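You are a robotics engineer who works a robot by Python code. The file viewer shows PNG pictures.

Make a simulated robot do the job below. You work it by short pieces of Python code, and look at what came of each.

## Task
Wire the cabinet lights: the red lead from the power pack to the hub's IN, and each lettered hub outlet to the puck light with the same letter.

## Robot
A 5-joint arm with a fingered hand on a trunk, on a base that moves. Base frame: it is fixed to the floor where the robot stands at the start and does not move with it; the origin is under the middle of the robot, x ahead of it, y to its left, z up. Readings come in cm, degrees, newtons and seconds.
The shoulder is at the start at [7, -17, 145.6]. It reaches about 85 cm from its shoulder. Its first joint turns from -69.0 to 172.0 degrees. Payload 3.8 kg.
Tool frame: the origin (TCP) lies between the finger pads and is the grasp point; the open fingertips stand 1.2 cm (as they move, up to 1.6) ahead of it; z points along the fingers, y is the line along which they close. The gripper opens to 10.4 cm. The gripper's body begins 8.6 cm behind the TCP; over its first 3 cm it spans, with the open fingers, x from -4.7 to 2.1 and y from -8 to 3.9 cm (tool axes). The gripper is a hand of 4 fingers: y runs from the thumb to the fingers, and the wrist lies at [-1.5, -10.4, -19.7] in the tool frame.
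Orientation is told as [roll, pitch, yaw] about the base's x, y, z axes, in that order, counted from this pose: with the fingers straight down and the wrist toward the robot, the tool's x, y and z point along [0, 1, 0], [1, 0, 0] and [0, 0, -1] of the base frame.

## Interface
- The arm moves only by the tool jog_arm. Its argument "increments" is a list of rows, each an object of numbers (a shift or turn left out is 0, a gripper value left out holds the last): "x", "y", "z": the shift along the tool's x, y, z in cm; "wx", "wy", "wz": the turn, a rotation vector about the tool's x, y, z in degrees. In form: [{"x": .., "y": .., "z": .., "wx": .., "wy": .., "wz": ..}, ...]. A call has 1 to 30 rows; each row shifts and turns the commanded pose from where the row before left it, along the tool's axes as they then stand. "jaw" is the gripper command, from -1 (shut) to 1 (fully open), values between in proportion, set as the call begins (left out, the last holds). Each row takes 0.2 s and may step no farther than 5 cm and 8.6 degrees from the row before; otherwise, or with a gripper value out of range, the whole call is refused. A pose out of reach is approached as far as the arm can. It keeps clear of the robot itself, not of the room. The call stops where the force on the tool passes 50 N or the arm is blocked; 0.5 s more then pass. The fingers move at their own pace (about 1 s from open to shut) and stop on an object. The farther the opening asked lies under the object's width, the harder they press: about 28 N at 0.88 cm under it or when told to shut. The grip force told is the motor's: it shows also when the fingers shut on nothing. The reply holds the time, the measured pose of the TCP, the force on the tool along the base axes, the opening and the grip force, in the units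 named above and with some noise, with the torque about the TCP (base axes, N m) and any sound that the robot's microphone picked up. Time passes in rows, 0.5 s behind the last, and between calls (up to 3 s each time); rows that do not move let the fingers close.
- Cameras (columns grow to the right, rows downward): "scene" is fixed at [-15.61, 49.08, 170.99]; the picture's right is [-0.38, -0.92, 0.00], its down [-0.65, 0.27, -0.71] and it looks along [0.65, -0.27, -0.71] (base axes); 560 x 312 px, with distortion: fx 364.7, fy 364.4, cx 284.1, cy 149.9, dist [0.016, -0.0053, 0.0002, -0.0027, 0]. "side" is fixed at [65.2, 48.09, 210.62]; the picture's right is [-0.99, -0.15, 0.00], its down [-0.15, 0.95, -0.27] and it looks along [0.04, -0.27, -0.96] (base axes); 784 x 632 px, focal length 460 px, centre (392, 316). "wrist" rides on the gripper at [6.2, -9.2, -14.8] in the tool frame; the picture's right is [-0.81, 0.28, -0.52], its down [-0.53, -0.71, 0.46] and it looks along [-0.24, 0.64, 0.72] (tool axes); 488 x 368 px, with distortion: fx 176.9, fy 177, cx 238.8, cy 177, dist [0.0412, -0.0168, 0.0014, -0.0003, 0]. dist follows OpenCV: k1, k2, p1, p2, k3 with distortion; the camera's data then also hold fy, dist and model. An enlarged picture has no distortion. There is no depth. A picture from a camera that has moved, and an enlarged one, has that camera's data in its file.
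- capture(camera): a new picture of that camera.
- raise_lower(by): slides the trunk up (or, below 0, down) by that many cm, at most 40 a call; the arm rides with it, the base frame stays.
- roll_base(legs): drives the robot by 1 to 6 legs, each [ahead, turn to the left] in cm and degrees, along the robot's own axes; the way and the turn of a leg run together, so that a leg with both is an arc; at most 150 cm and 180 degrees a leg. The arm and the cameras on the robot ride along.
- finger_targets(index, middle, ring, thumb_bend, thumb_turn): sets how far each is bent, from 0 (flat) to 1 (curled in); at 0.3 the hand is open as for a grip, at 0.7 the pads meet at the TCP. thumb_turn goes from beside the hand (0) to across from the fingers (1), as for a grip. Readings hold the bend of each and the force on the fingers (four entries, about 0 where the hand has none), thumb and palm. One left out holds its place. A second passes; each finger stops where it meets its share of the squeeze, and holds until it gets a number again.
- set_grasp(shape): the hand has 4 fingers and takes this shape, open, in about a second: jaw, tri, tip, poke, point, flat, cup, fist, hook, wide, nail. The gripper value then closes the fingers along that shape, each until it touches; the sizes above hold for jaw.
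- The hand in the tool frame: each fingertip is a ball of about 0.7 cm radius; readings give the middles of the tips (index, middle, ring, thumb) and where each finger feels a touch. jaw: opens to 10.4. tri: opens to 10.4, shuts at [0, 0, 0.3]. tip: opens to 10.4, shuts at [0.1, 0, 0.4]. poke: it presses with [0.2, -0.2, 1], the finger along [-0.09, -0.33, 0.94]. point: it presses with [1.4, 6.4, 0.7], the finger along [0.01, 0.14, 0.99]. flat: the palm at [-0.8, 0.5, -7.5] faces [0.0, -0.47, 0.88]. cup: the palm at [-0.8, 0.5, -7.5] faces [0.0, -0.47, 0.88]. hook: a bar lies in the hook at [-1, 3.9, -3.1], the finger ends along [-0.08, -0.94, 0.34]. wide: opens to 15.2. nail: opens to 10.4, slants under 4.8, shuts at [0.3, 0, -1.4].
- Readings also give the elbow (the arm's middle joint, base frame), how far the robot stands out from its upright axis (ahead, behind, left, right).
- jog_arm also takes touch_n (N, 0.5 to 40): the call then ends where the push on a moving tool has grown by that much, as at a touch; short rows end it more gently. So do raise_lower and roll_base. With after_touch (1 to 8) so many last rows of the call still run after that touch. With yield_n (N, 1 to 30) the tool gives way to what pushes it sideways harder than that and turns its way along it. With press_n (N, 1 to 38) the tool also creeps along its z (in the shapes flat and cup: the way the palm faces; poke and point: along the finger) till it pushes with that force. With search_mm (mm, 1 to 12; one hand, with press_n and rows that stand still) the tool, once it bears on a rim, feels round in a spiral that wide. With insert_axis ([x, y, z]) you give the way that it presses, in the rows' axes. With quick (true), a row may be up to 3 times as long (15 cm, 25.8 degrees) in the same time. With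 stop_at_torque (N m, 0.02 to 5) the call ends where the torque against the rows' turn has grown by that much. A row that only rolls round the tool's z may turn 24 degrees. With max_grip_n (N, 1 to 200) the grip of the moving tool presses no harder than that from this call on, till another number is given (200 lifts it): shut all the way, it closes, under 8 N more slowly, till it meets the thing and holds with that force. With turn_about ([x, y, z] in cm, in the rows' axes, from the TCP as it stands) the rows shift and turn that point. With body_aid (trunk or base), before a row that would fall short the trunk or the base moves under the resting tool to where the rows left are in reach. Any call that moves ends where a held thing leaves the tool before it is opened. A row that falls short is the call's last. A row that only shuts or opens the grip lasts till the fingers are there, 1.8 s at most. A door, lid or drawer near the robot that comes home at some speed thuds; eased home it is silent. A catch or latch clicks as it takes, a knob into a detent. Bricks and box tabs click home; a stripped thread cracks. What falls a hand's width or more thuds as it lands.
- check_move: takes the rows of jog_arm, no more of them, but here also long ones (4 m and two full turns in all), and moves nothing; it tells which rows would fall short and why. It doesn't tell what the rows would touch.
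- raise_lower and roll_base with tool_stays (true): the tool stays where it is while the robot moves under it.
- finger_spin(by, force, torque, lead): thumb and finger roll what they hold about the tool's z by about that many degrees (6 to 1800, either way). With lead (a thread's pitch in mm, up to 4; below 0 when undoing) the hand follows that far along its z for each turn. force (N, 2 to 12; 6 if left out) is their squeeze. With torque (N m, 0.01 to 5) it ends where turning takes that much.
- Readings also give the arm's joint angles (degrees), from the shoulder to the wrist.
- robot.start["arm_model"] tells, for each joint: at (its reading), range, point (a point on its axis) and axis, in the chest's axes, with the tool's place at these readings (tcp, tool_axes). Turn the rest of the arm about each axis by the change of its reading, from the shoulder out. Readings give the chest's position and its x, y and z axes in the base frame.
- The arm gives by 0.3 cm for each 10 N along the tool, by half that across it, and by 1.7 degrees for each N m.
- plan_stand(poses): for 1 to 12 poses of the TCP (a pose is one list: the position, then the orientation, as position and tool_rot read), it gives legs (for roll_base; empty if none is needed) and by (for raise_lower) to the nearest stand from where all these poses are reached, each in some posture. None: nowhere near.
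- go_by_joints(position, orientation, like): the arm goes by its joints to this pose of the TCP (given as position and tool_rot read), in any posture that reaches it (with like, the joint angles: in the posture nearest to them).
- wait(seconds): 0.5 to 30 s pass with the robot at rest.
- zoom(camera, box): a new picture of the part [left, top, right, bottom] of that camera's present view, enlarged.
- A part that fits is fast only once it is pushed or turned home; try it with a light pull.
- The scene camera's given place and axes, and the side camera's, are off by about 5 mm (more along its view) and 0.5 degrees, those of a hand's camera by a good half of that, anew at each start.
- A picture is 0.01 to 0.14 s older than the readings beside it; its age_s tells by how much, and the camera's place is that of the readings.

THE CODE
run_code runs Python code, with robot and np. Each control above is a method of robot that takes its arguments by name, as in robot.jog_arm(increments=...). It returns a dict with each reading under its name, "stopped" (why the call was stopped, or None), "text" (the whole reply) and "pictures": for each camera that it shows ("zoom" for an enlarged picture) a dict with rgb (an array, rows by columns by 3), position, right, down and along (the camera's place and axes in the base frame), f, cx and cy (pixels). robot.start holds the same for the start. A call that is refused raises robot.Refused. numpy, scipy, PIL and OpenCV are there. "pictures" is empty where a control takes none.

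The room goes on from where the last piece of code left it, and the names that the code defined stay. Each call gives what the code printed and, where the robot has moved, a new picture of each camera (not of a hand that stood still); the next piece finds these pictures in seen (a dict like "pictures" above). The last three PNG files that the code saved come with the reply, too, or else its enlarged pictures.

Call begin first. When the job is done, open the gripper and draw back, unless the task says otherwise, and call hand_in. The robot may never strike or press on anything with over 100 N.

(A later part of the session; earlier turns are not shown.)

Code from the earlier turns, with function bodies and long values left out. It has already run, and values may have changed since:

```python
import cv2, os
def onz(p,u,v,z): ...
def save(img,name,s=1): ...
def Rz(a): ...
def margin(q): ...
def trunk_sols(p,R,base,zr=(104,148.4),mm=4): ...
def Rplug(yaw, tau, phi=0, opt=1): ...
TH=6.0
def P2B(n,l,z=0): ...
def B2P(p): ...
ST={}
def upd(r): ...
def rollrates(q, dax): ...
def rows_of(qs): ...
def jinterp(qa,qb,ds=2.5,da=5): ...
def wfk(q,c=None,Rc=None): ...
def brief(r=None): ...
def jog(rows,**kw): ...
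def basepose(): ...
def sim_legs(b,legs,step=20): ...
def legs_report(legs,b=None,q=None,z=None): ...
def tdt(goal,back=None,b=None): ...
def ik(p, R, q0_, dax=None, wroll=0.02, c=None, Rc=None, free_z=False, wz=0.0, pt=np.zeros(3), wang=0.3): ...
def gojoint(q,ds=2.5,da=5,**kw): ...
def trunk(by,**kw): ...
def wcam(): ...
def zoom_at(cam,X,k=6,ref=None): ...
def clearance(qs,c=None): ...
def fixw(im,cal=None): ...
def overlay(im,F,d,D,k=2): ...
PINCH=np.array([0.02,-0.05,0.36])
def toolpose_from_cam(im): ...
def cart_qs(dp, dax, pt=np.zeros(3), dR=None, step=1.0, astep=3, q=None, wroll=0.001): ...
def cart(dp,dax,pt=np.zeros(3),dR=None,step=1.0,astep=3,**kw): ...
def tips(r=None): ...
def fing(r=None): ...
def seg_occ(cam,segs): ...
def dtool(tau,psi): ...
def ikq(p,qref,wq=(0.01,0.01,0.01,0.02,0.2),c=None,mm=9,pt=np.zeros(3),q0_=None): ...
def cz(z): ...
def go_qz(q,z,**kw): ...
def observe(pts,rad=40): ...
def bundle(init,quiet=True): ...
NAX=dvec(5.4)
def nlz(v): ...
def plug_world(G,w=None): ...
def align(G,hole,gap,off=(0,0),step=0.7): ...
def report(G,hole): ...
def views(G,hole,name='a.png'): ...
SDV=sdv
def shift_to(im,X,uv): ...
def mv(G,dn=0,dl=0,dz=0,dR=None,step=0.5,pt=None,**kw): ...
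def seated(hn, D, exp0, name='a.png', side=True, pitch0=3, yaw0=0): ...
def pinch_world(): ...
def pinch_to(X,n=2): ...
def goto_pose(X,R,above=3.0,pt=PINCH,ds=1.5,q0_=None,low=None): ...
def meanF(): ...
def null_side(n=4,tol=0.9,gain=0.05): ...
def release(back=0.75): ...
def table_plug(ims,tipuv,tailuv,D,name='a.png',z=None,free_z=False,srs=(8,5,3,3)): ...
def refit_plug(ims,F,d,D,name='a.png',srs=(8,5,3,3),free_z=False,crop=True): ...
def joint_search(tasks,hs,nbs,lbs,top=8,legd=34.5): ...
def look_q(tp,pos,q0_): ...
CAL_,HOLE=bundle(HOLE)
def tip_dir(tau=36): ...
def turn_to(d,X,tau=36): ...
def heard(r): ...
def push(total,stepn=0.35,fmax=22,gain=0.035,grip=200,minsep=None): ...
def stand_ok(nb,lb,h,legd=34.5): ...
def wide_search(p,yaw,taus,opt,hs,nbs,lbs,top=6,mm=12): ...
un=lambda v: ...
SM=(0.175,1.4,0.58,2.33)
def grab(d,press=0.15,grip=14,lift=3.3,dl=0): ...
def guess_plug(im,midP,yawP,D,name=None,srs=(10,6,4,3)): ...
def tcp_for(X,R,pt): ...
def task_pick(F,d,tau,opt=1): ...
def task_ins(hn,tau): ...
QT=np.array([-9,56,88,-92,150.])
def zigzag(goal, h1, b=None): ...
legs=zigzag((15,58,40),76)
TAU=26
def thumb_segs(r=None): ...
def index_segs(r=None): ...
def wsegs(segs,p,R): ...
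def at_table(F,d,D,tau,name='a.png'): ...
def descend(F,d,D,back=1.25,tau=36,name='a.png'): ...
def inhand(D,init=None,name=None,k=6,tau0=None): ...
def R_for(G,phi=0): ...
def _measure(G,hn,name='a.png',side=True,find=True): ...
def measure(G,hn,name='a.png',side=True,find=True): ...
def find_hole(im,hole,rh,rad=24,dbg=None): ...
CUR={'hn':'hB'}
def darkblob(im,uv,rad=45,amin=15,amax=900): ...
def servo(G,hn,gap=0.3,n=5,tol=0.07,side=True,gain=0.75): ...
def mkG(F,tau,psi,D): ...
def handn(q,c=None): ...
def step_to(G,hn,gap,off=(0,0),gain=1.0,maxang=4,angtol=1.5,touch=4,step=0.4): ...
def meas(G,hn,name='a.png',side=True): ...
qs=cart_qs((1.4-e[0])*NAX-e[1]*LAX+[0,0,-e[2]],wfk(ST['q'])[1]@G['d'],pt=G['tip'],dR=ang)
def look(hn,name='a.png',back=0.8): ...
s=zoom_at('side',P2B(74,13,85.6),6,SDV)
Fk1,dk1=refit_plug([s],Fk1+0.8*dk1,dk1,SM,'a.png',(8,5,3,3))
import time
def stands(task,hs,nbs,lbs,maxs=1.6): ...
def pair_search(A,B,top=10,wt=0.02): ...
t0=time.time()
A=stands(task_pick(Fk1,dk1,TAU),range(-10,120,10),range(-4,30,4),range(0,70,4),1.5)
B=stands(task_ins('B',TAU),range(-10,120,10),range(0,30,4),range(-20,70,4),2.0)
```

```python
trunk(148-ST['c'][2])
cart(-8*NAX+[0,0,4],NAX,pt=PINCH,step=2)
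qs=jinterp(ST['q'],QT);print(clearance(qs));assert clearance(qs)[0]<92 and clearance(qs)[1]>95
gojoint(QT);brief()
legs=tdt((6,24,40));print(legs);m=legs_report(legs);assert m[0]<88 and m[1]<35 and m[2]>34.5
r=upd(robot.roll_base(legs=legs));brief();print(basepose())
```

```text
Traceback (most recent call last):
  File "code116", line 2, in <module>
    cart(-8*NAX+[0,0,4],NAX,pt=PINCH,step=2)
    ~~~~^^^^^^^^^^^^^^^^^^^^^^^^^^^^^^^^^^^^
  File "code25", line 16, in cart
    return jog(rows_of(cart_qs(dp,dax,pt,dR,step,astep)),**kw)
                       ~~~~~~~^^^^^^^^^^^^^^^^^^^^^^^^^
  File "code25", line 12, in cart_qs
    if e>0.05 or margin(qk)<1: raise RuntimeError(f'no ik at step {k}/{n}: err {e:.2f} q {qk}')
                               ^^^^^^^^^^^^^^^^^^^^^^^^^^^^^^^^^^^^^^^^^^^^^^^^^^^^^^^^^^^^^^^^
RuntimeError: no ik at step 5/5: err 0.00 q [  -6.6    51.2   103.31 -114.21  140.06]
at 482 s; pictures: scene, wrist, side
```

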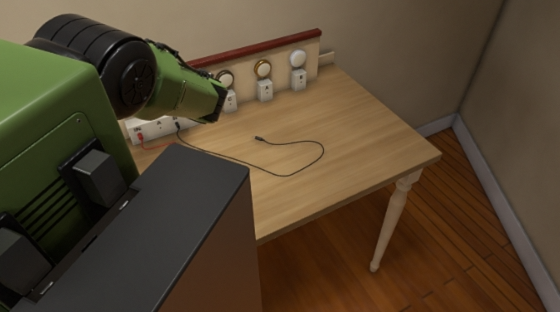

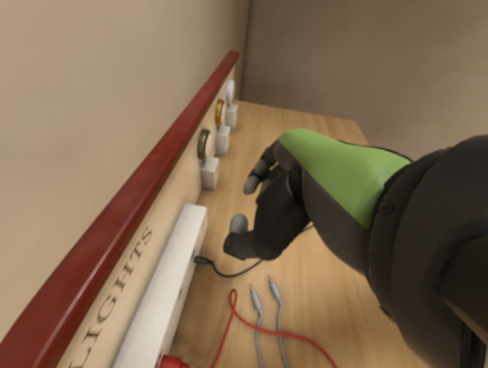

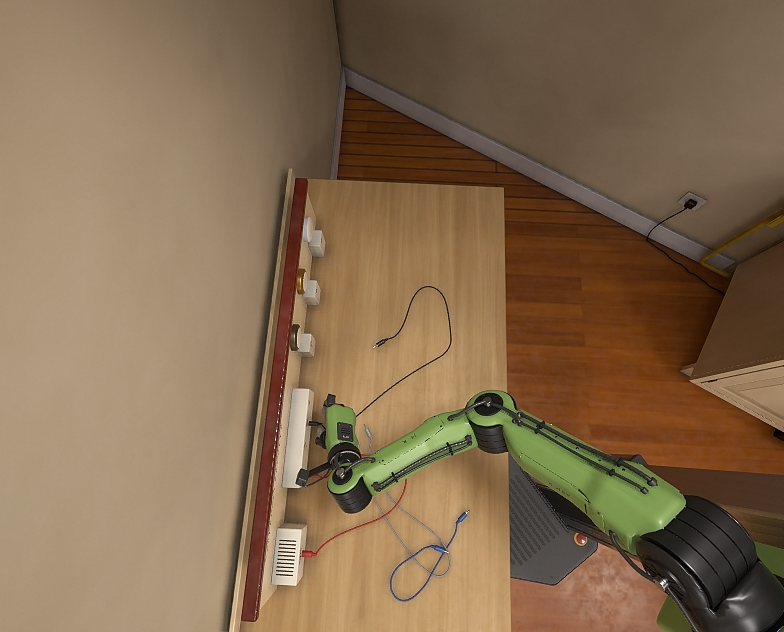

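```python
qs=jinterp(ST['q'],QT);print(clearance(qs));assert clearance(qs)[0]<92 and clearance(qs)[1]>95
gojoint(QT);brief()
legs=tdt((6,24,40));print(legs);m=legs_report(legs);assert m[0]<90 and m[1]<35 and m[2]>34.5
r=upd(robot.roll_base(legs=legs));brief();print(basepose())
```

```text
[ 88.2  107.62 122.31]
stop: None | P [ 84.25  29.22 109.07] | q [ -9.1  56.   87.7 -91.7 150. ] | F [-0.2, 0.1, 1.0] T [-0.02, 0.0, 0.03] | open 2.62 grip 0.1 | base [ 15.94  60.62 148.14] 37.9
[[0.0, 36.90905630668689], [-37.94162987521285, 0.0], [0.0, -34.80703861171722]]
end [ 6. 24. 40.] hand max n 93.2 hand l range -5.0 77.0 n min 75.0 hand z 109.7 column max n 26.9 leg dist 35.3 base n min 6.0
Traceback (most recent call last):
  File "code117", line 3, in <module>
    legs=tdt((6,24,40));print(legs);m=legs_report(legs);assert m[0]<90 and m[1]<35 and m[2]>34.5
                                                               ^^^^^^^^^^^^^^^^^^^^^^^^^^^^^^^^^
AssertionError
at 484 s; pictures: scene, wrist, side
```

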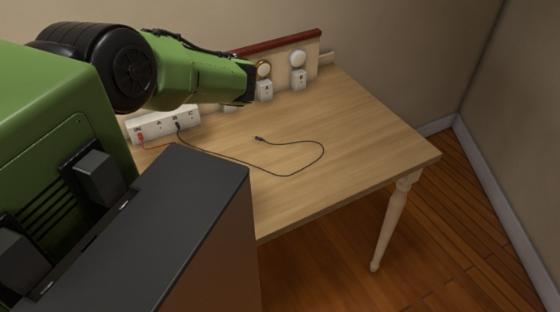

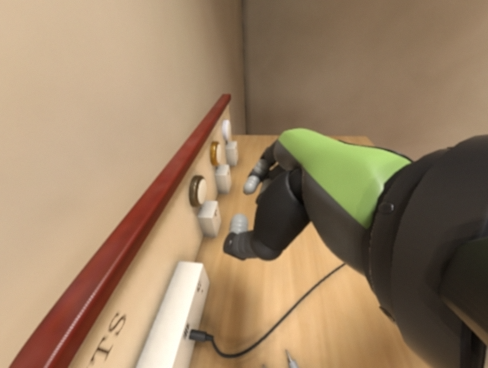

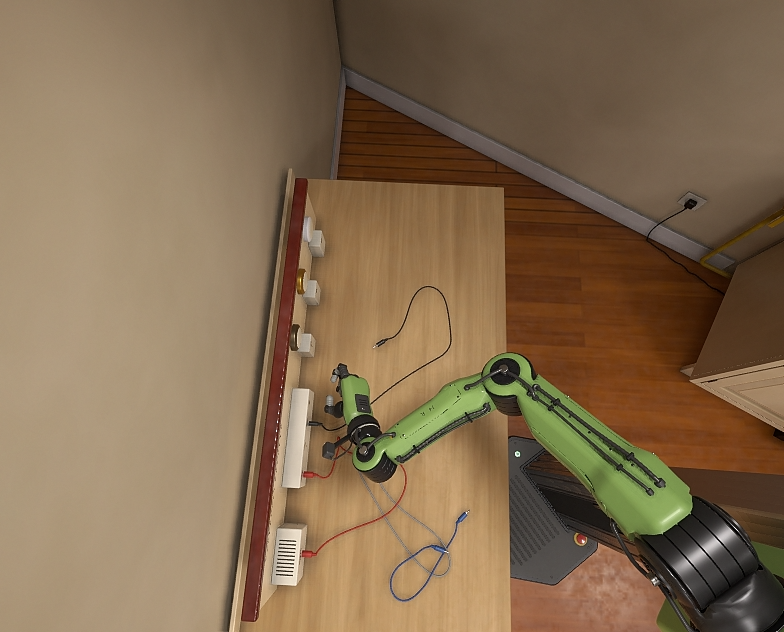

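```python
b=basepose();b1=sim_legs(b,[[-8,0]])[-1]
legs=[[-8.,0.]]+tdt((6,24,40),b=b1);print(legs);m=legs_report(legs);assert m[0]<90 and m[1]<35 and m[2]>34.5
r=upd(robot.roll_base(legs=legs));brief();print(basepose())
X=Fk1-1.25*dk1;X[2]=85.8;yw=np.degrees(np.arctan2(dk1[1],dk1[0]))
print(ik(X,Rplug(yw,TAU),[0,42,88,-70,110],free_z=True,pt=PINCH))
```

```text
[[-8.0, 0.0], [0.0, 45.56880579591021], [-31.908673856627544, 0.0], [0.0, -43.46678810094056]]
end [ 6. 24. 40.] hand max n 86.9 hand l range -5.0 82.0 n min 75.0 hand z 109.7 column max n 21.9 leg dist 35.3 base n min 6.0
stop: None | P [ 76.51  -1.87 109.05] | q [ -9.1  55.9  87.9 -91.9 150.1] | F [-0.2, 0.3, 0.3] T [0.0, 0.03, 0.01] | open 2.62 grip 0.0 | base [  6.22  24.47 148.1 ] 42.0
[ 6.22 24.47 41.95]
(array([ -6.51,  43.19,  90.21, -69.55, 116.65, -16.42]), np.float64(3.4515323932282627e-10))
at 490 s; pictures: scene, wrist, side
```

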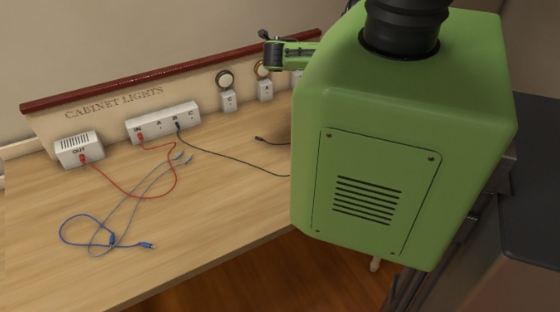

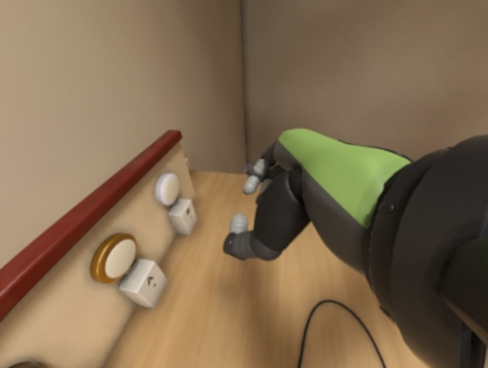

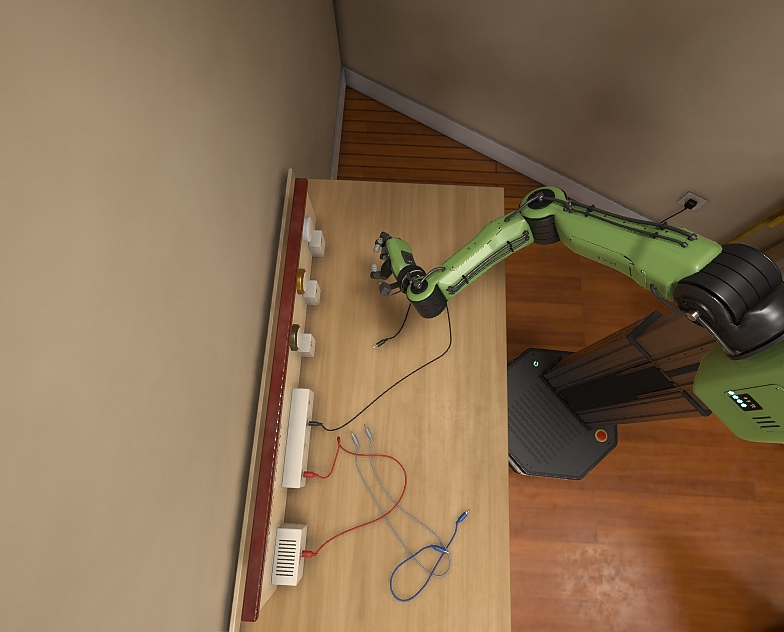

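```python
CUR['hn']=None
jog([{}]*3,jaw=-0.62,max_grip_n=12)
goto_pose(X,Rplug(yw,TAU),above=3.0,q0_=[-6.5,43,90,-70,117])
w=wcam();i=fixw(zoom_at('wrist',Fk1,6,w));p,R=toolpose_from_cam(w);i['occ']=seg_occ(i['position'],wsegs(thumb_segs(),p,R))
F2,d2=refit_plug([i],Fk1,dk1,SM,None,srs=(14,10,6,4,3));save(overlay(i,F2,d2,SM),'a.png');print(F2-Fk1)
```

```text
plan q [ -6.5  43.2  90.2 -69.5 116.7] trunk 131.7 via 148.1 clearance [ 78.82 101.47 117.85]
stop: None | P [74.6  13.69 87.31] | q [ -6.5  43.2  90.1 -69.7 116.6] | F [-0.6, 0.8, 0.6] T [-0.01, 0.0, 0.0] | open 1.91 grip 0.1 | base [  6.16  24.41 134.71] 42.0
plug mid [72.77 21.14 85.61] P [74.58 13.42 85.61] yaw base 49.5 P 43.5 pitch 0.0 res 0.91
[ 0.08 -0.04  0.  ]
at 504 s; pictures: scene, wrist, side, a.png
```

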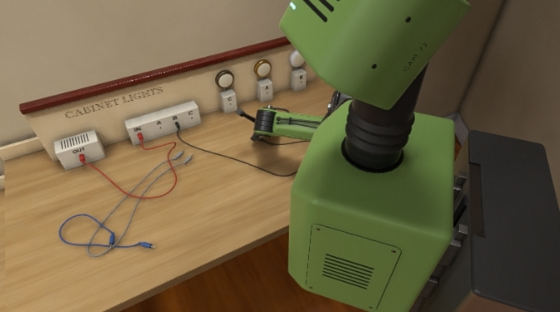

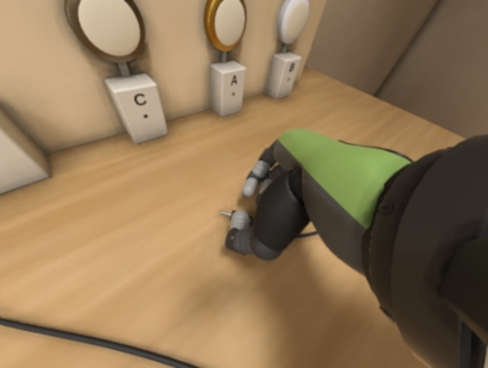

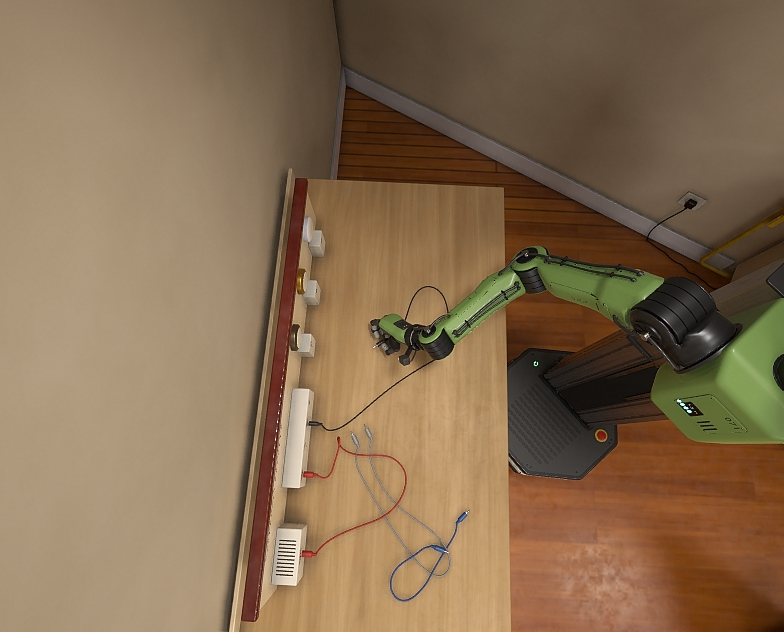

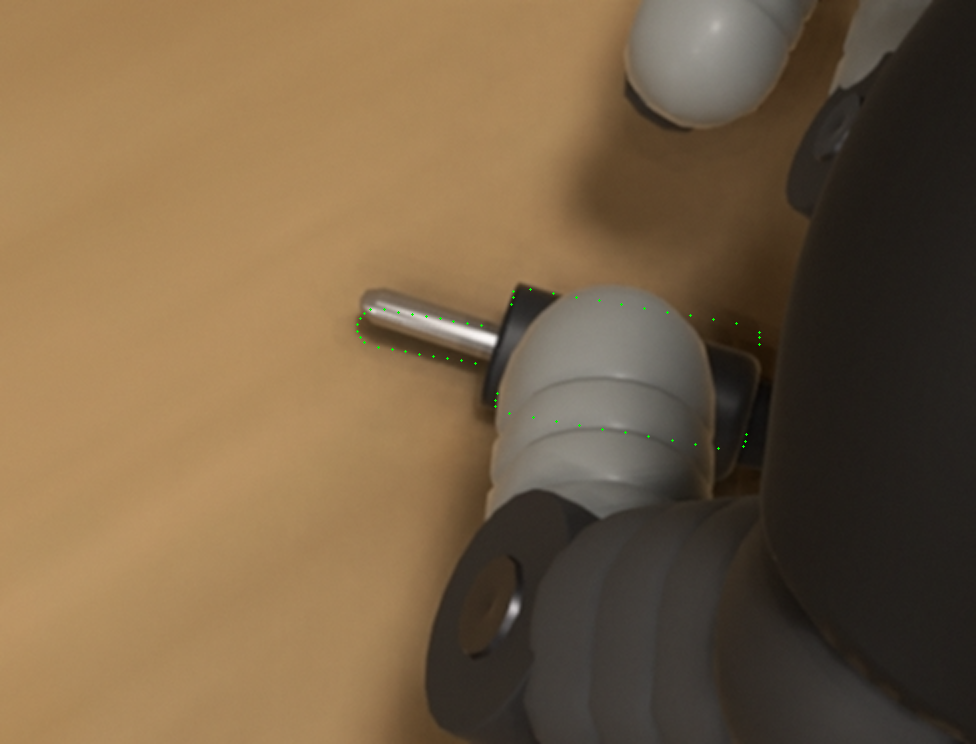

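```python
F2,d2=descend(Fk1,dk1,SM,tau=TAU)
s=zoom_at('side',Fk1,6,SDV);save(cv2.resize(s['rgb'][216:416,292:492],None,fx=3,fy=3,interpolation=cv2.INTER_CUBIC),'b.png')
```

```text
touch: the force on the tool changed by as much as was asked; the commanded pose is now the measured one tips z [85.92 85.94] [[-0.31, 1.93, -0.84], None, None, None] [1.2, 0.0, 0.0, 0.1, 0.0, 0.0]
plug mid [72.45 21.32 85.61] P [74.28 13.63 85.61] yaw base 39.4 P 33.4 pitch -0.0 res 0.80
pinch behind front 1.13, left -0.20, above axis 0.08, yaw err 2.0, roll 0.1
at 508 s; pictures: scene, wrist, side, a.png, b.png
```

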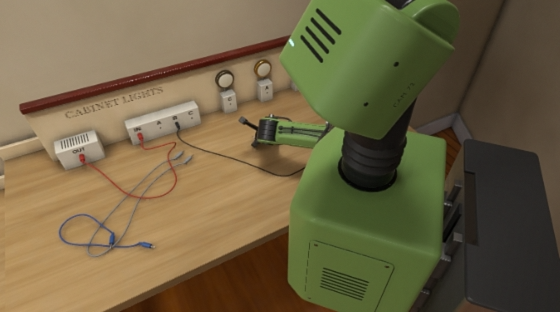

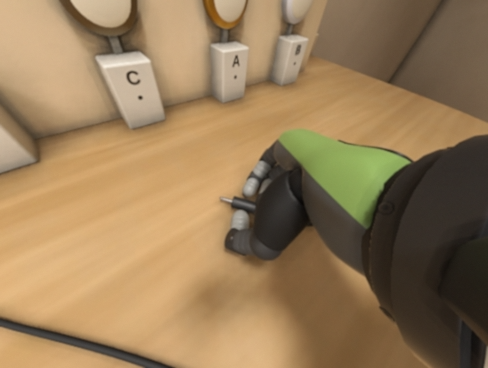

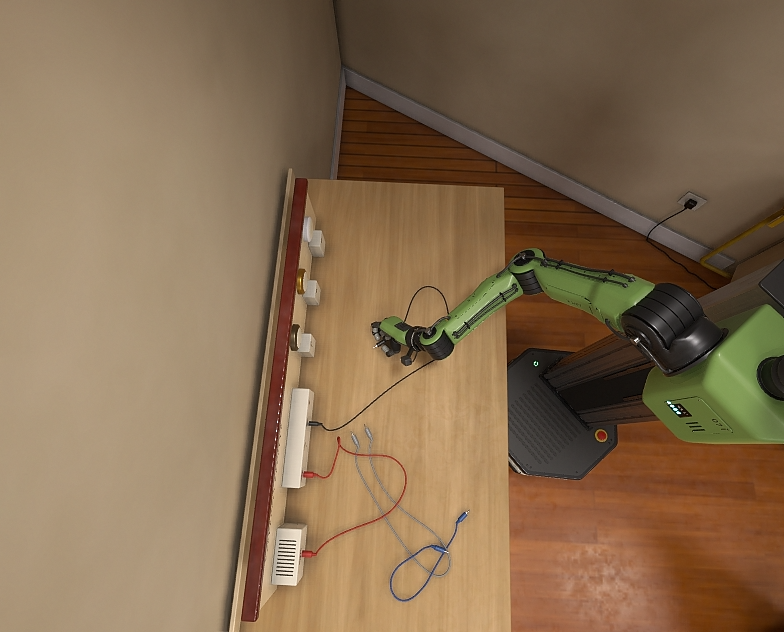

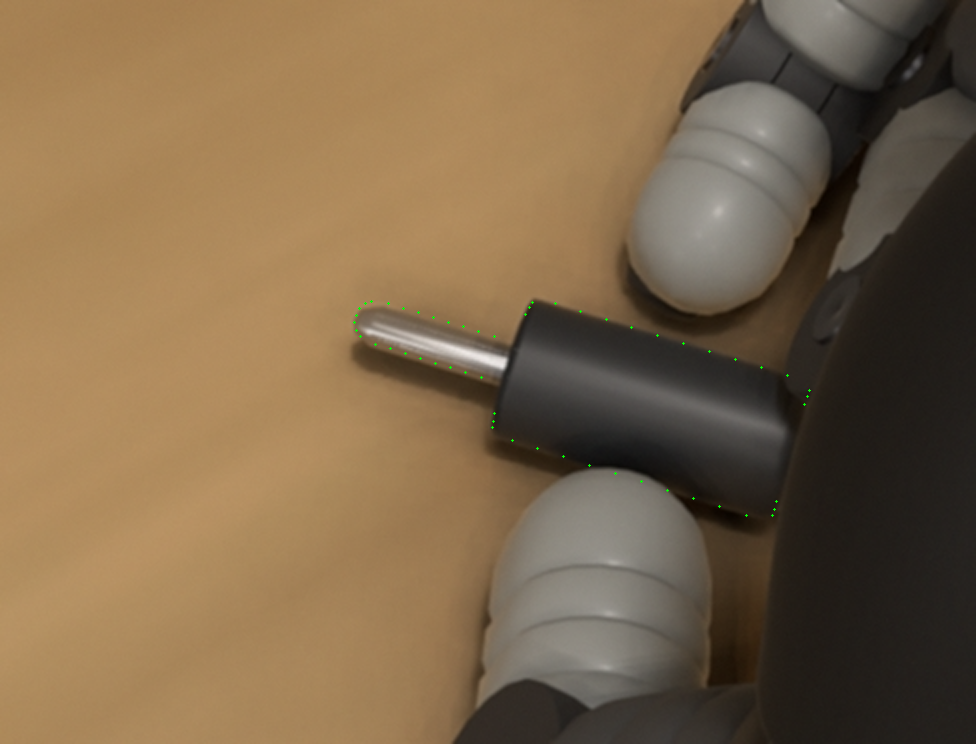

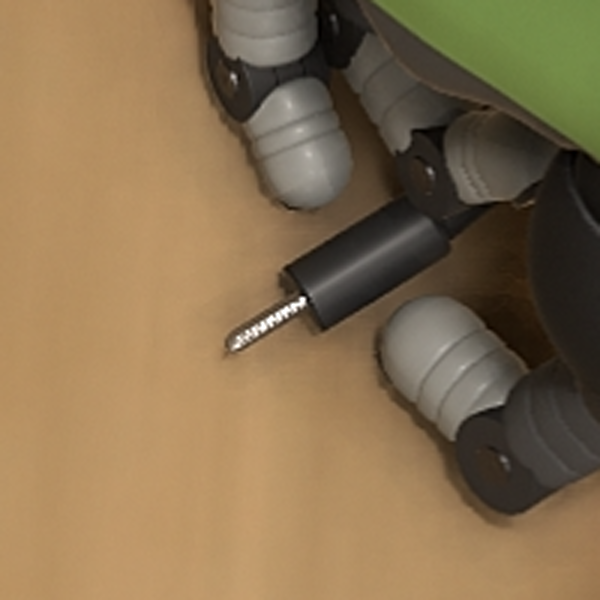

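```python
r=jog([{}]*7,jaw=-1,max_grip_n=12);brief();fing()
r=trunk(4);brief();fing()
G=inhand(SM,mkG([1.35,-0.2,-0.55],25.5,-1,SM),'a.png')
```

```text
stop: None | P [74.59 13.75 84.42] | q [ -8.1  44.1  91.2 -68.  118.6] | F [0.5, -0.4, 0.6] T [0.01, -0.01, 0.03] | open 0.62 grip 5.2 | base [  6.18  24.44 131.57] 42.0
   grip 5.2 open 0.62 ff [5.0, 0.1, 0.0, 0.0, 4.6, 0.1] tips [0.4, 0.85, -1.29] [0.3, -1.32, -1.5] touch [[0.31, 0.42, -1.23], None, None, [0.19, -0.73, -1.41]]
stop: None | P [74.67 13.71 88.36] | q [ -8.   44.   90.9 -67.8 118.5] | F [-0.8, 0.4, -0.3] T [0.0, 0.0, 0.02] | open 0.59 grip 5.4 | base [  6.27  24.48 135.59] 42.0
   grip 5.4 open 0.59 ff [4.2, 0.1, 0.1, 0.0, 4.5, 0.0] tips [0.4, 0.85, -1.29] [0.2, -1.25, -1.48] touch [[0.33, 0.35, -1.28], None, None, [0.15, -0.72, -1.32]]
in hand: F [ 1.21 -0.25 -0.5 ] tau 30.6 psi -1.4 res 0.53 pinch behind front 1.24 off axis [ 0.16  0.08 -0.26] tip px [-124.39  139.81]
at 511 s; pictures: scene, wrist, side, a.png
```

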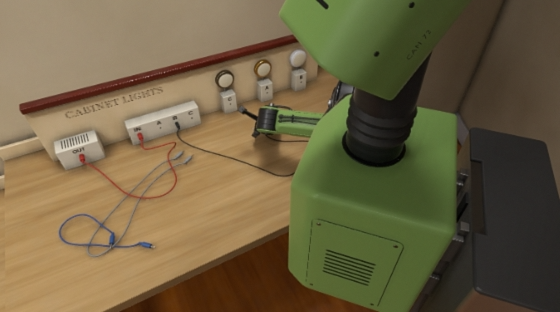

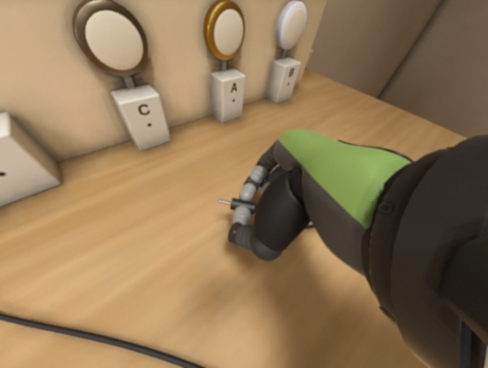

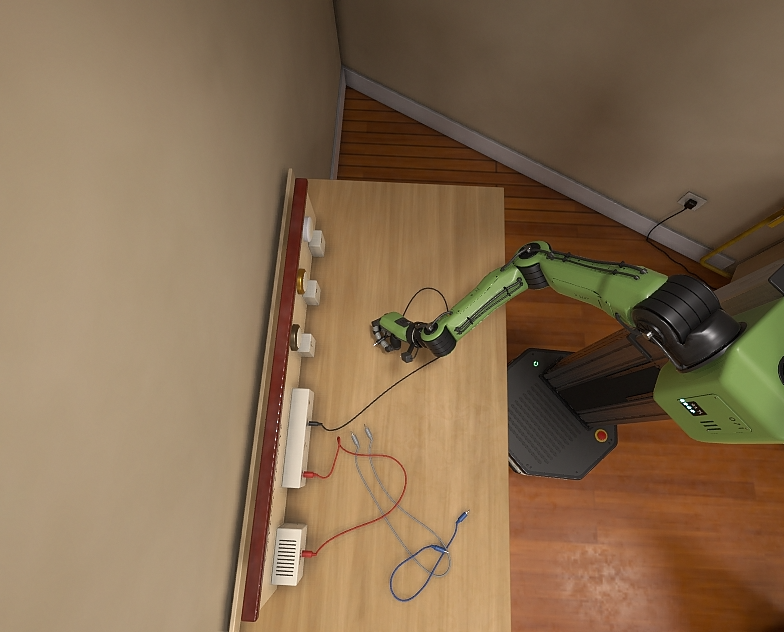

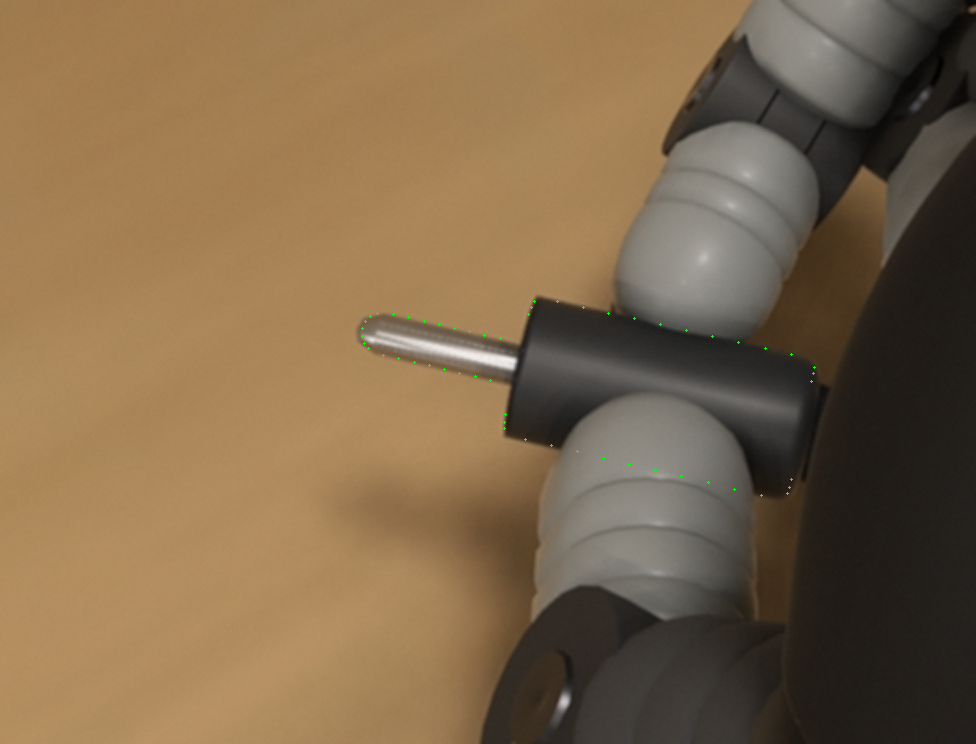

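```python
b=basepose();p_,R_,_=task_ins('B',TAU)
res=[]
for a in range(-30,1,5):
  for L in range(14,30,3):
    for c in range(-25,6,5):
        legs=[[0,a],[L,c]];e=sim_legs(b,legs)[-1]
        if not stand_ok(*e) or e[0]>28.5: continue
        so=[k for k in trunk_sols(p_,R_,e,zr=(112,143),mm=6) if k[1][2]>50 and k[1][1]<70]
        if so:
            z,q,E=so[0];rr=np.abs(rollrates(q,Rz(-e[2])@R_@dtool(36,0))).max()
            res.append((round(rr-a*0.004,2),legs,e.round(1),round(z,1),q.round(0)))
res.sort(key=lambda k:k[0])
for k in res[:10]: print(k)
pts=[(316,425),(323,427),(332,430),(345,422),(365,403),(390,387),(420,367),(443,354),(450,340),(448,310),(441,292),(430,287),(417,292),(409,312),(400,331),(386,340)]
P=np.array([onz(SDV,u,v,85.2) for u,v in pts]);print('black length',np.linalg.norm(np.diff(P,axis=0),axis=1).sum())
```

```text
(np.float64(1.01), [[0, -20], [23, -5]], array([27.9, 32.2, 17. ]), np.float64(134.1), array([ 12.,  43.,  65., -65., 112.]))
(np.float64(1.02), [[0, -25], [23, 0]], array([28.3, 31.2, 17. ]), np.float64(133.6), array([ 11.,  43.,  68., -67., 113.]))
(np.float64(1.02), [[0, -15], [23, -10]], array([27.6, 33.1, 17. ]), np.float64(134.4), array([ 13.,  43.,  61., -62., 111.]))
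(np.float64(1.03), [[0, -25], [23, 5]], array([27.9, 32.2, 22. ]), np.float64(139.0), array([  8.,  44.,  54., -55., 118.]))
(np.float64(1.03), [[0, -10], [23, -15]], array([27.1, 34. , 17. ]), np.float64(134.6), array([ 15.,  43.,  58., -60., 110.]))
(np.float64(1.04), [[0, -20], [23, 0]], array([27.6, 33.1, 22. ]), np.float64(139.3), array([ 10.,  44.,  50., -53., 116.]))
(np.float64(1.07), [[0, -5], [23, -20]], array([26.7, 34.9, 17. ]), np.float64(134.7), array([ 17.,  43.,  54., -58., 108.]))
(np.float64(1.12), [[0, -25], [20, 5]], array([25.1, 31.2, 22. ]), np.float64(136.1), array([ 14.,  44.,  54., -59., 114.]))
(np.float64(1.12), [[0, 0], [23, -25]], array([26.1, 35.7, 17. ]), np.float64(134.5), array([ 19.,  43.,  50., -56., 107.]))
(np.float64(1.14), [[0, -20], [20, 0]], array([24.8, 32. , 22. ]), np.float64(136.2), array([ 15.,  44.,  51., -57., 113.]))
black length 84.6115554993395
at 511 s; pictures: none, as the robot has not moved
```

```python
def pre_posture(stand,hn,back,up,tau,q0_,zt):
    H=B2P(HOLE[hn]);R=Rz(TH)@Rplug(-0.6,tau);X=HOLE[hn]-(back+2.7)*NAX+[0,0,up]
    c=P2B(stand[0],stand[1],zt);v,e=ik(X,R,q0_,c=c,Rc=Rz(stand[2]+TH),free_z=True,pt=PINCH);return v[:5],zt+v[5],e
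legs=[[0.,-15.],[23.,-10.]];e=sim_legs(basepose(),legs)[-1]
qp,zp,er=pre_posture(e,'B',10,8,TAU,[5,44,80,-75,115],138);print(qp,zp,er,margin(qp))
qs=jinterp(ST['q'],qp);print(clearance(qs,cz(zp)))
m=legs_report(legs,q=qp,z=zp)
```

```text
[-12.02  45.37  77.55 -60.22 128.54] 148.47910914989697 7.430855930579128e-11 43.46048116610646
[ 76.76  96.3  112.68]
end [27.57 33.08 17.  ] hand max n 82.7 hand l range -14.0 4.0 n min 66.0 hand z 96.3 column max n 25.6 leg dist 51.6 base n min 6.0
at 511 s; pictures: none, as the robot has not moved
```

```python
def pre_posture(stand,hn,back,tau,q0_,zt):
    R=Rz(TH)@Rplug(-0.6,tau);c=P2B(stand[0],stand[1],zt);Rc=Rz(stand[2]+TH)
    v,e=ik(HOLE[hn]-1.3*NAX,R,q0_,c=c,Rc=Rc,free_z=True,pt=PINCH);z=zt+v[5];c=P2B(stand[0],stand[1],z);q=v[:5]
    for k in np.linspace(0,back+1.4,6): q,e=ik(HOLE[hn]-(1.3+k)*NAX,R,q,dax=NAX,wroll=1e-3,c=c,Rc=Rc,pt=PINCH)
    return q,z,e,np.degrees(np.arcsin(-wfk(q,c,Rc)[1][2,1]))
qp,zp,er,ro=pre_posture(e,'B',9,TAU,[13,43,61,-62,111],134);print(qp,zp,er,ro,margin(qp))
zp+=8;qs=jinterp(ST['q'],qp);cl=clearance(qs,cz(zp));print(cl);m=legs_report(legs,q=qp,z=zp)
assert cl[1]>90 and m[0]<87 and margin(qp)>5
trunk(zp-ST['c'][2]);gojoint(qp,ds=1.5,da=3);brief()
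r=upd(robot.roll_base(legs=legs));brief();fing();print(basepose())
```

```text
[-13.82  50.57  87.32 -70.7  129.48] 134.70307580232057 7.941858634121817e-06 -5.304751208486878 42.52037530384072
[ 77.09  95.99 111.66]
end [27.57 33.08 17.  ] hand max n 83.7 hand l range -14.0 4.0 n min 67.0 hand z 96.3 column max n 25.6 leg dist 51.6 base n min 6.0
stop: None | P [74.76  4.11 95.8 ] | q [-14.2  50.8  87.6 -70.6 130. ] | F [-1.0, -0.4, -0.5] T [0.0, 0.03, 0.01] | open 0.54 grip 5.6 | base [  6.3   24.46 142.65] 42.0
stop: None | P [ 80.68 -15.04  95.72] | q [-14.2  50.8  87.6 -70.6 129.9] | F [-0.1, -0.9, 0.3] T [0.02, -0.02, 0.03] | open 0.56 grip 5.0 | base [ 27.79  33.02 142.73] 16.2
   grip 5.0 open 0.56 ff [4.3, 0.0, 0.0, 0.0, 4.7, 0.0] tips [0.42, 0.88, -1.4] [0.33, -1.37, -1.49] touch [[0.28, 0.43, -1.18], None, None, [0.39, -0.67, -1.27]]
[27.79 33.02 16.24]
at 517 s; pictures: scene, wrist, side
```

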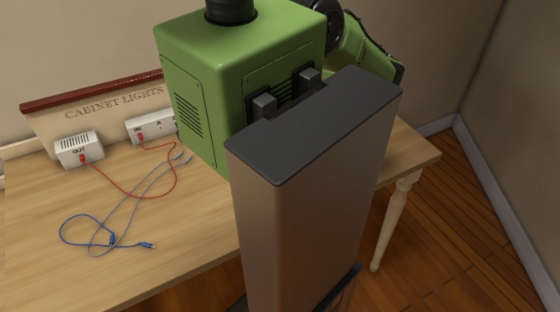

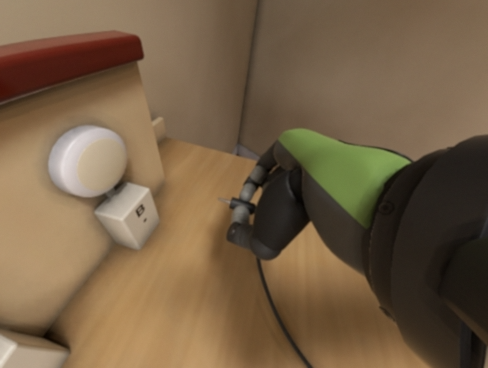

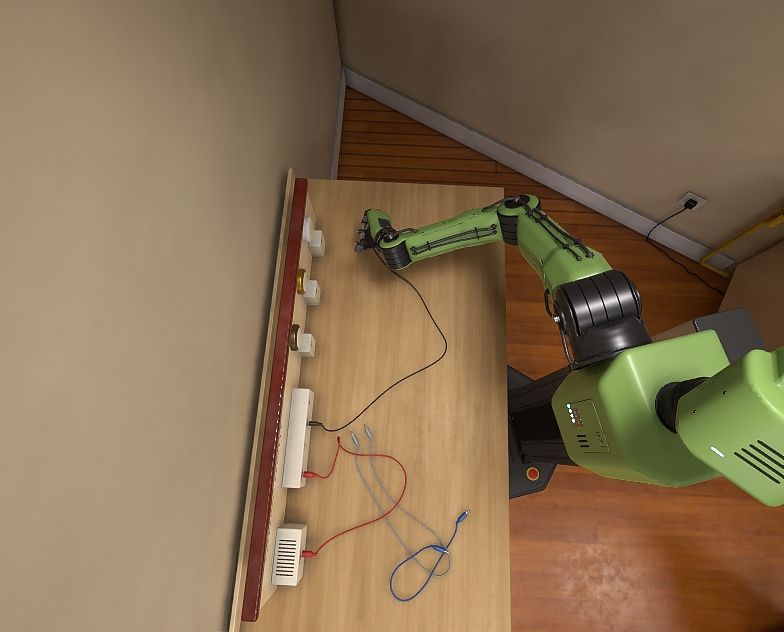

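```python
def approach(G,hn,gap=2.5,phi=0):
    hole=HOLE[hn];v,e=ik(hole+0.3*NAX,R_for(G,phi),ST['q'],free_z=True,pt=G['tip']);print('at hole q',v,'err',e);assert e<0.02 and margin(v[:5])>4
    tip,d=plug_world(G);assert (hole-tip)@NAX>gap
    if tip[2]+v[5]<87.5: cart([0,0,88.5-tip[2]-v[5]],wfk(ST['q'])[1]@G['d'],pt=G['tip'])
    r=trunk(v[5],touch_n=4);assert not r['stopped'],r['stopped']
    tip,d=plug_world(G);goal=hole-gap*NAX;ax=np.cross(d,NAX);dR=ax/max(np.linalg.norm(ax),1e-9)*np.degrees(np.arcsin(np.linalg.norm(ax)))
    qs=cart_qs(goal-tip,wfk(ST['q'])[1]@G['d'],pt=G['tip'],dR=dR,step=0.7,astep=2);cl=clearance(qs);print('clearance',cl);assert cl[0]<93 and cl[1]>86.3
    r=jog(rows_of(qs),touch_n=5);brief();report(G,hole)
G=inhand(SM,G,'b.png')
Gt=mkG(G['F'],27,G['psi'],SM)
approach(Gt,'B')
CUR['hn']='B';G=measure(G,'B','a.png')
```

```text
in hand: F [ 1.3  -0.21 -0.5 ] tau 26.5 psi 0.1 res 0.29 pinch behind front 1.25 off axis [ 0.19  0.02 -0.39] tip px [-127.65  129.71]
at hole q [  9.61  42.96  64.99 -62.02 113.25  -7.36] err 4.944098463965929e-10
clearance [ 90.22  88.72 104.34]
stop: None | P [ 87.76 -14.4   88.31] | q [  2.9  44.7  72.5 -65.5 117.5] | F [-0.8, -0.6, -0.5] T [-0.02, -0.05, 0.02] | open 0.57 grip 5.4 | base [ 28.06  33.   135.5 ] 16.2
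tip-hole (n,l,z) [-2.32 -0.03  0.26] yaw -0.5 pitch -0.6 roll -2 F [-0.85 -0.52 -0.5 ] stop None
measured tip-hole [-2.33 -0.06  0.15] yaw 0.8 pitch -0.2 res 0.34 | in hand F [ 1.29 -0.16 -0.39] tau 26.6 psi -1.2 | hole seen True [0.04 0.01 0.01]
at 526 s; pictures: scene, wrist, side, b.png, a.png
```

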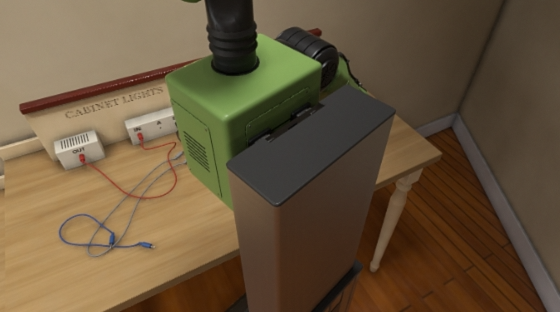

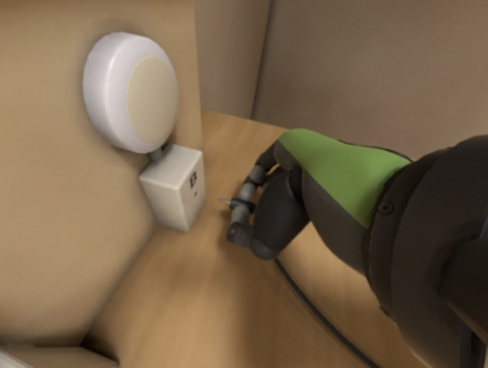

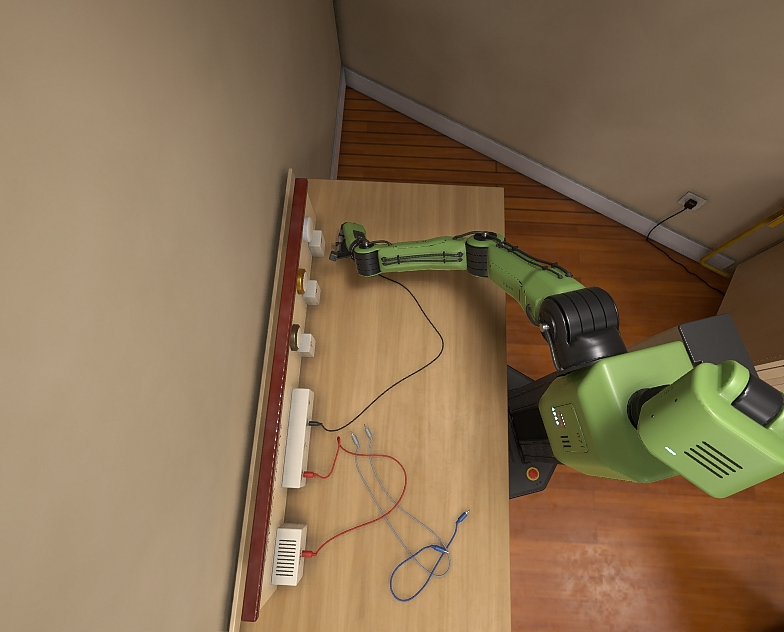

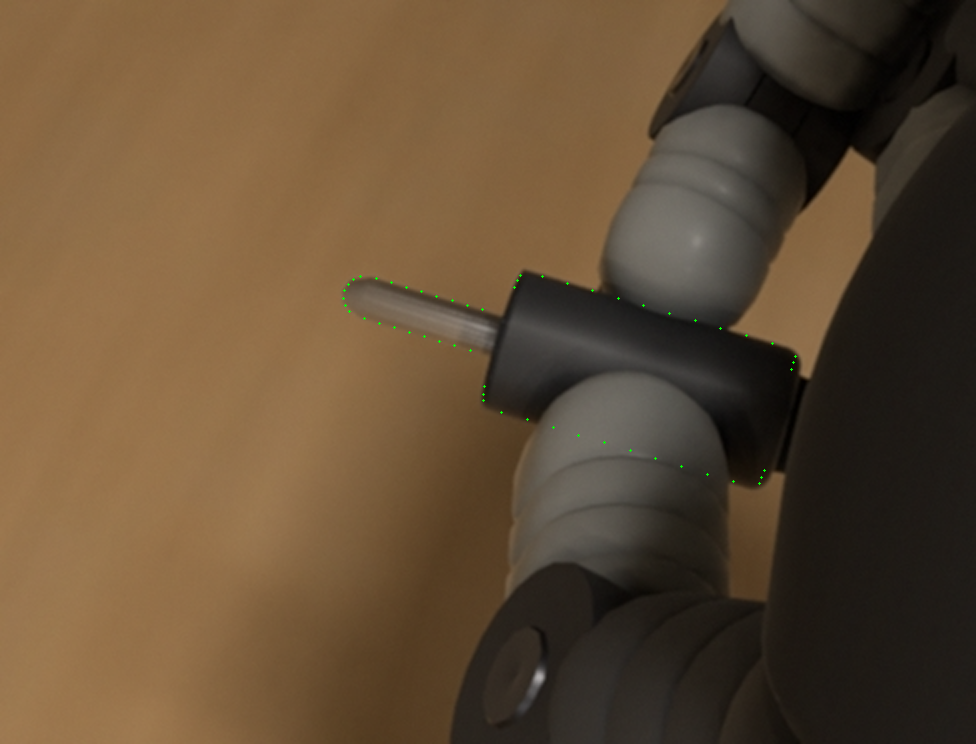

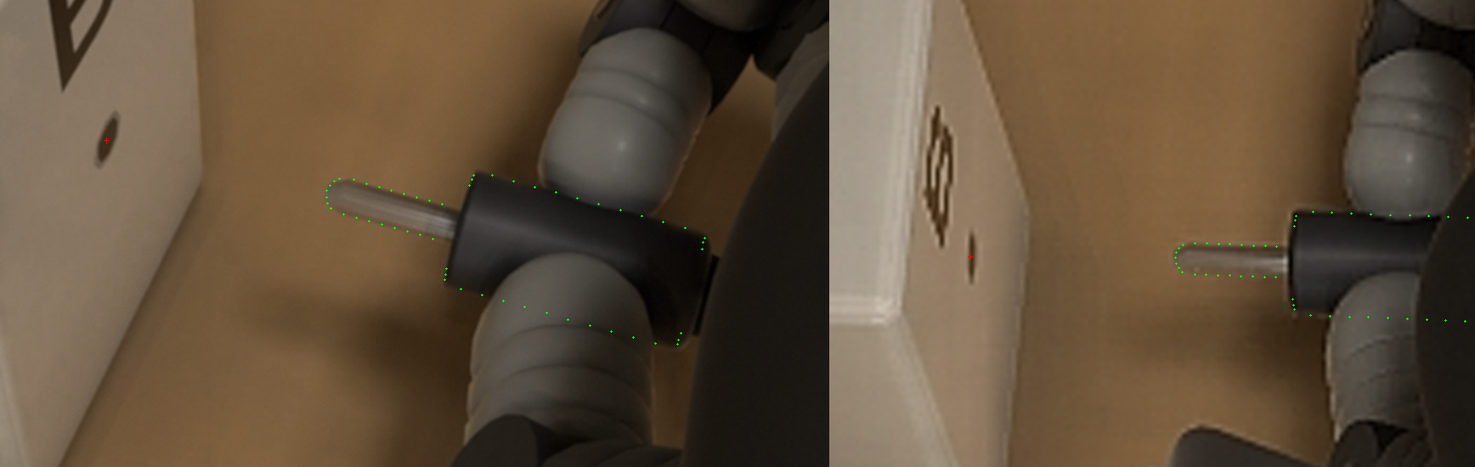

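```python
step_to(G,'B',1.0);G=meas(G,'B','a.png')
step_to(G,'B',0.3,step=0.25);G=meas(G,'B','b.png');print(ST['q'])
```

```text
moved: stop None | F [0.45 0.46 0.5 ] | TCP [ 89.1  -13.3   88.06] grip 5.4 
measured tip-hole [-1.07  0.12  0.07] yaw 0.6 pitch -0.3 res 0.26 | in hand F [ 1.32 -0.23 -0.5 ] tau 26.5 psi -1.2 | hole seen True [-0.05  0.07 -0.06]
  moved: stop None | F [0.22 0.18 0.5 ] | TCP [ 89.96 -13.55  87.94] grip 5.1 
measured tip-hole [-0.31 -0.11 -0.05] yaw 0.4 pitch -0.7 res 0.25 | in hand F [ 1.34 -0.29 -0.57] tau 27.1 psi -0.7 | hole seen True [ 0.06  0.11 -0.05]
[  8.4  43.1  66.  -62.9 114. ]
at 529 s; pictures: scene, wrist, side, a.png, b.png
```

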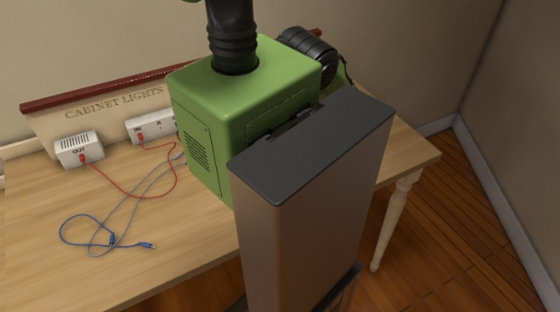

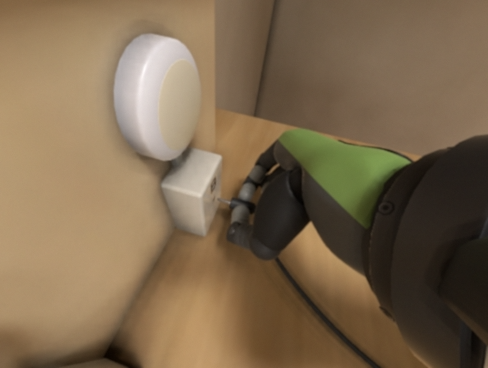

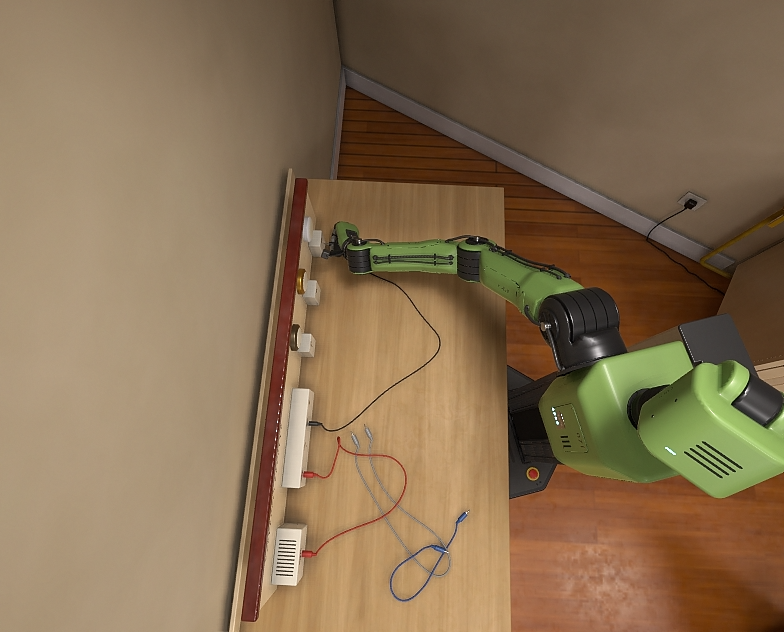

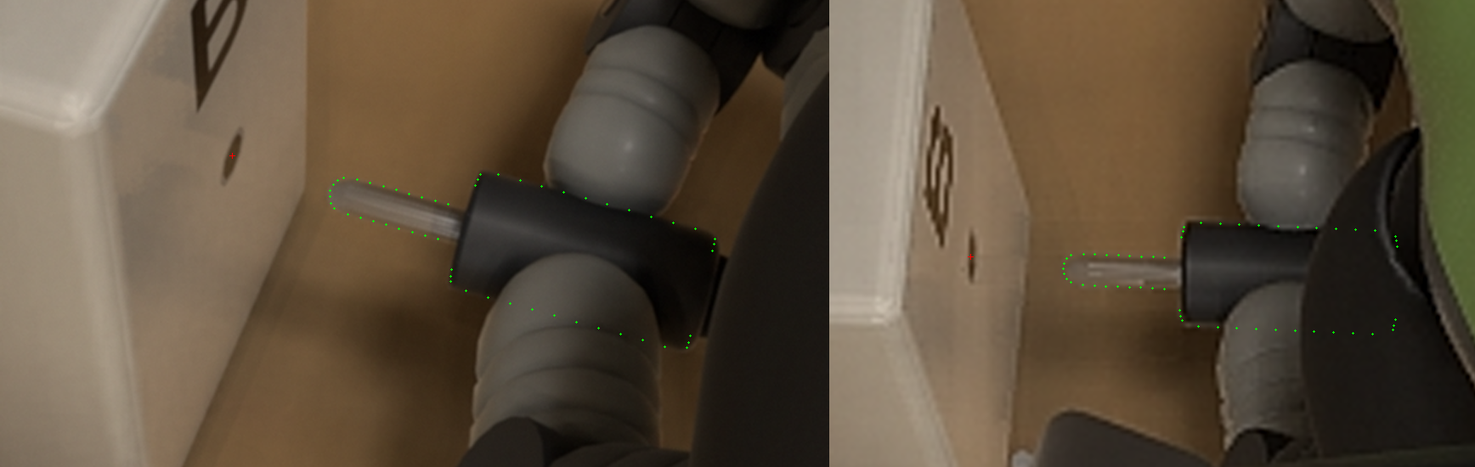

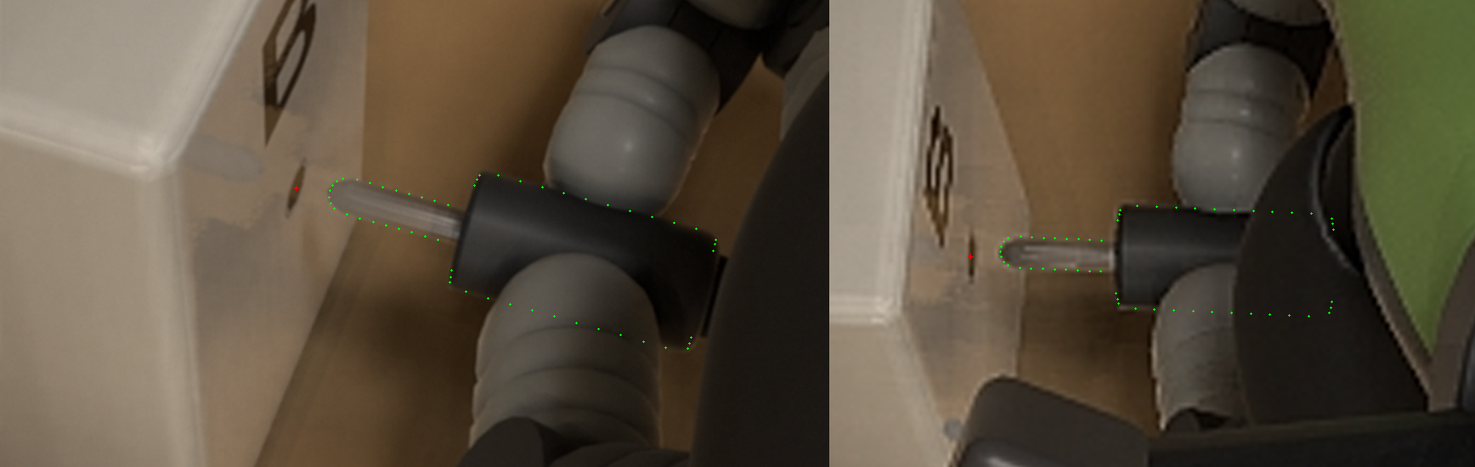

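```python
mv(G,0.1,0.08,0.02,step=0.1);G=meas(G,'B','a.png')
```

```text
moved: stop None | F [-0.44 -0.36 -0.5 ] | TCP [ 90.02 -13.5   87.94] grip 5.5 
measured tip-hole [-0.23 -0.16 -0.22] yaw 1.0 pitch -0.3 res 0.27 | in hand F [ 1.29 -0.17 -0.41] tau 26.7 psi -1.2 | hole seen True [ 0.05  0.1  -0.05]
at 529 s; pictures: scene, wrist, side, a.png
```

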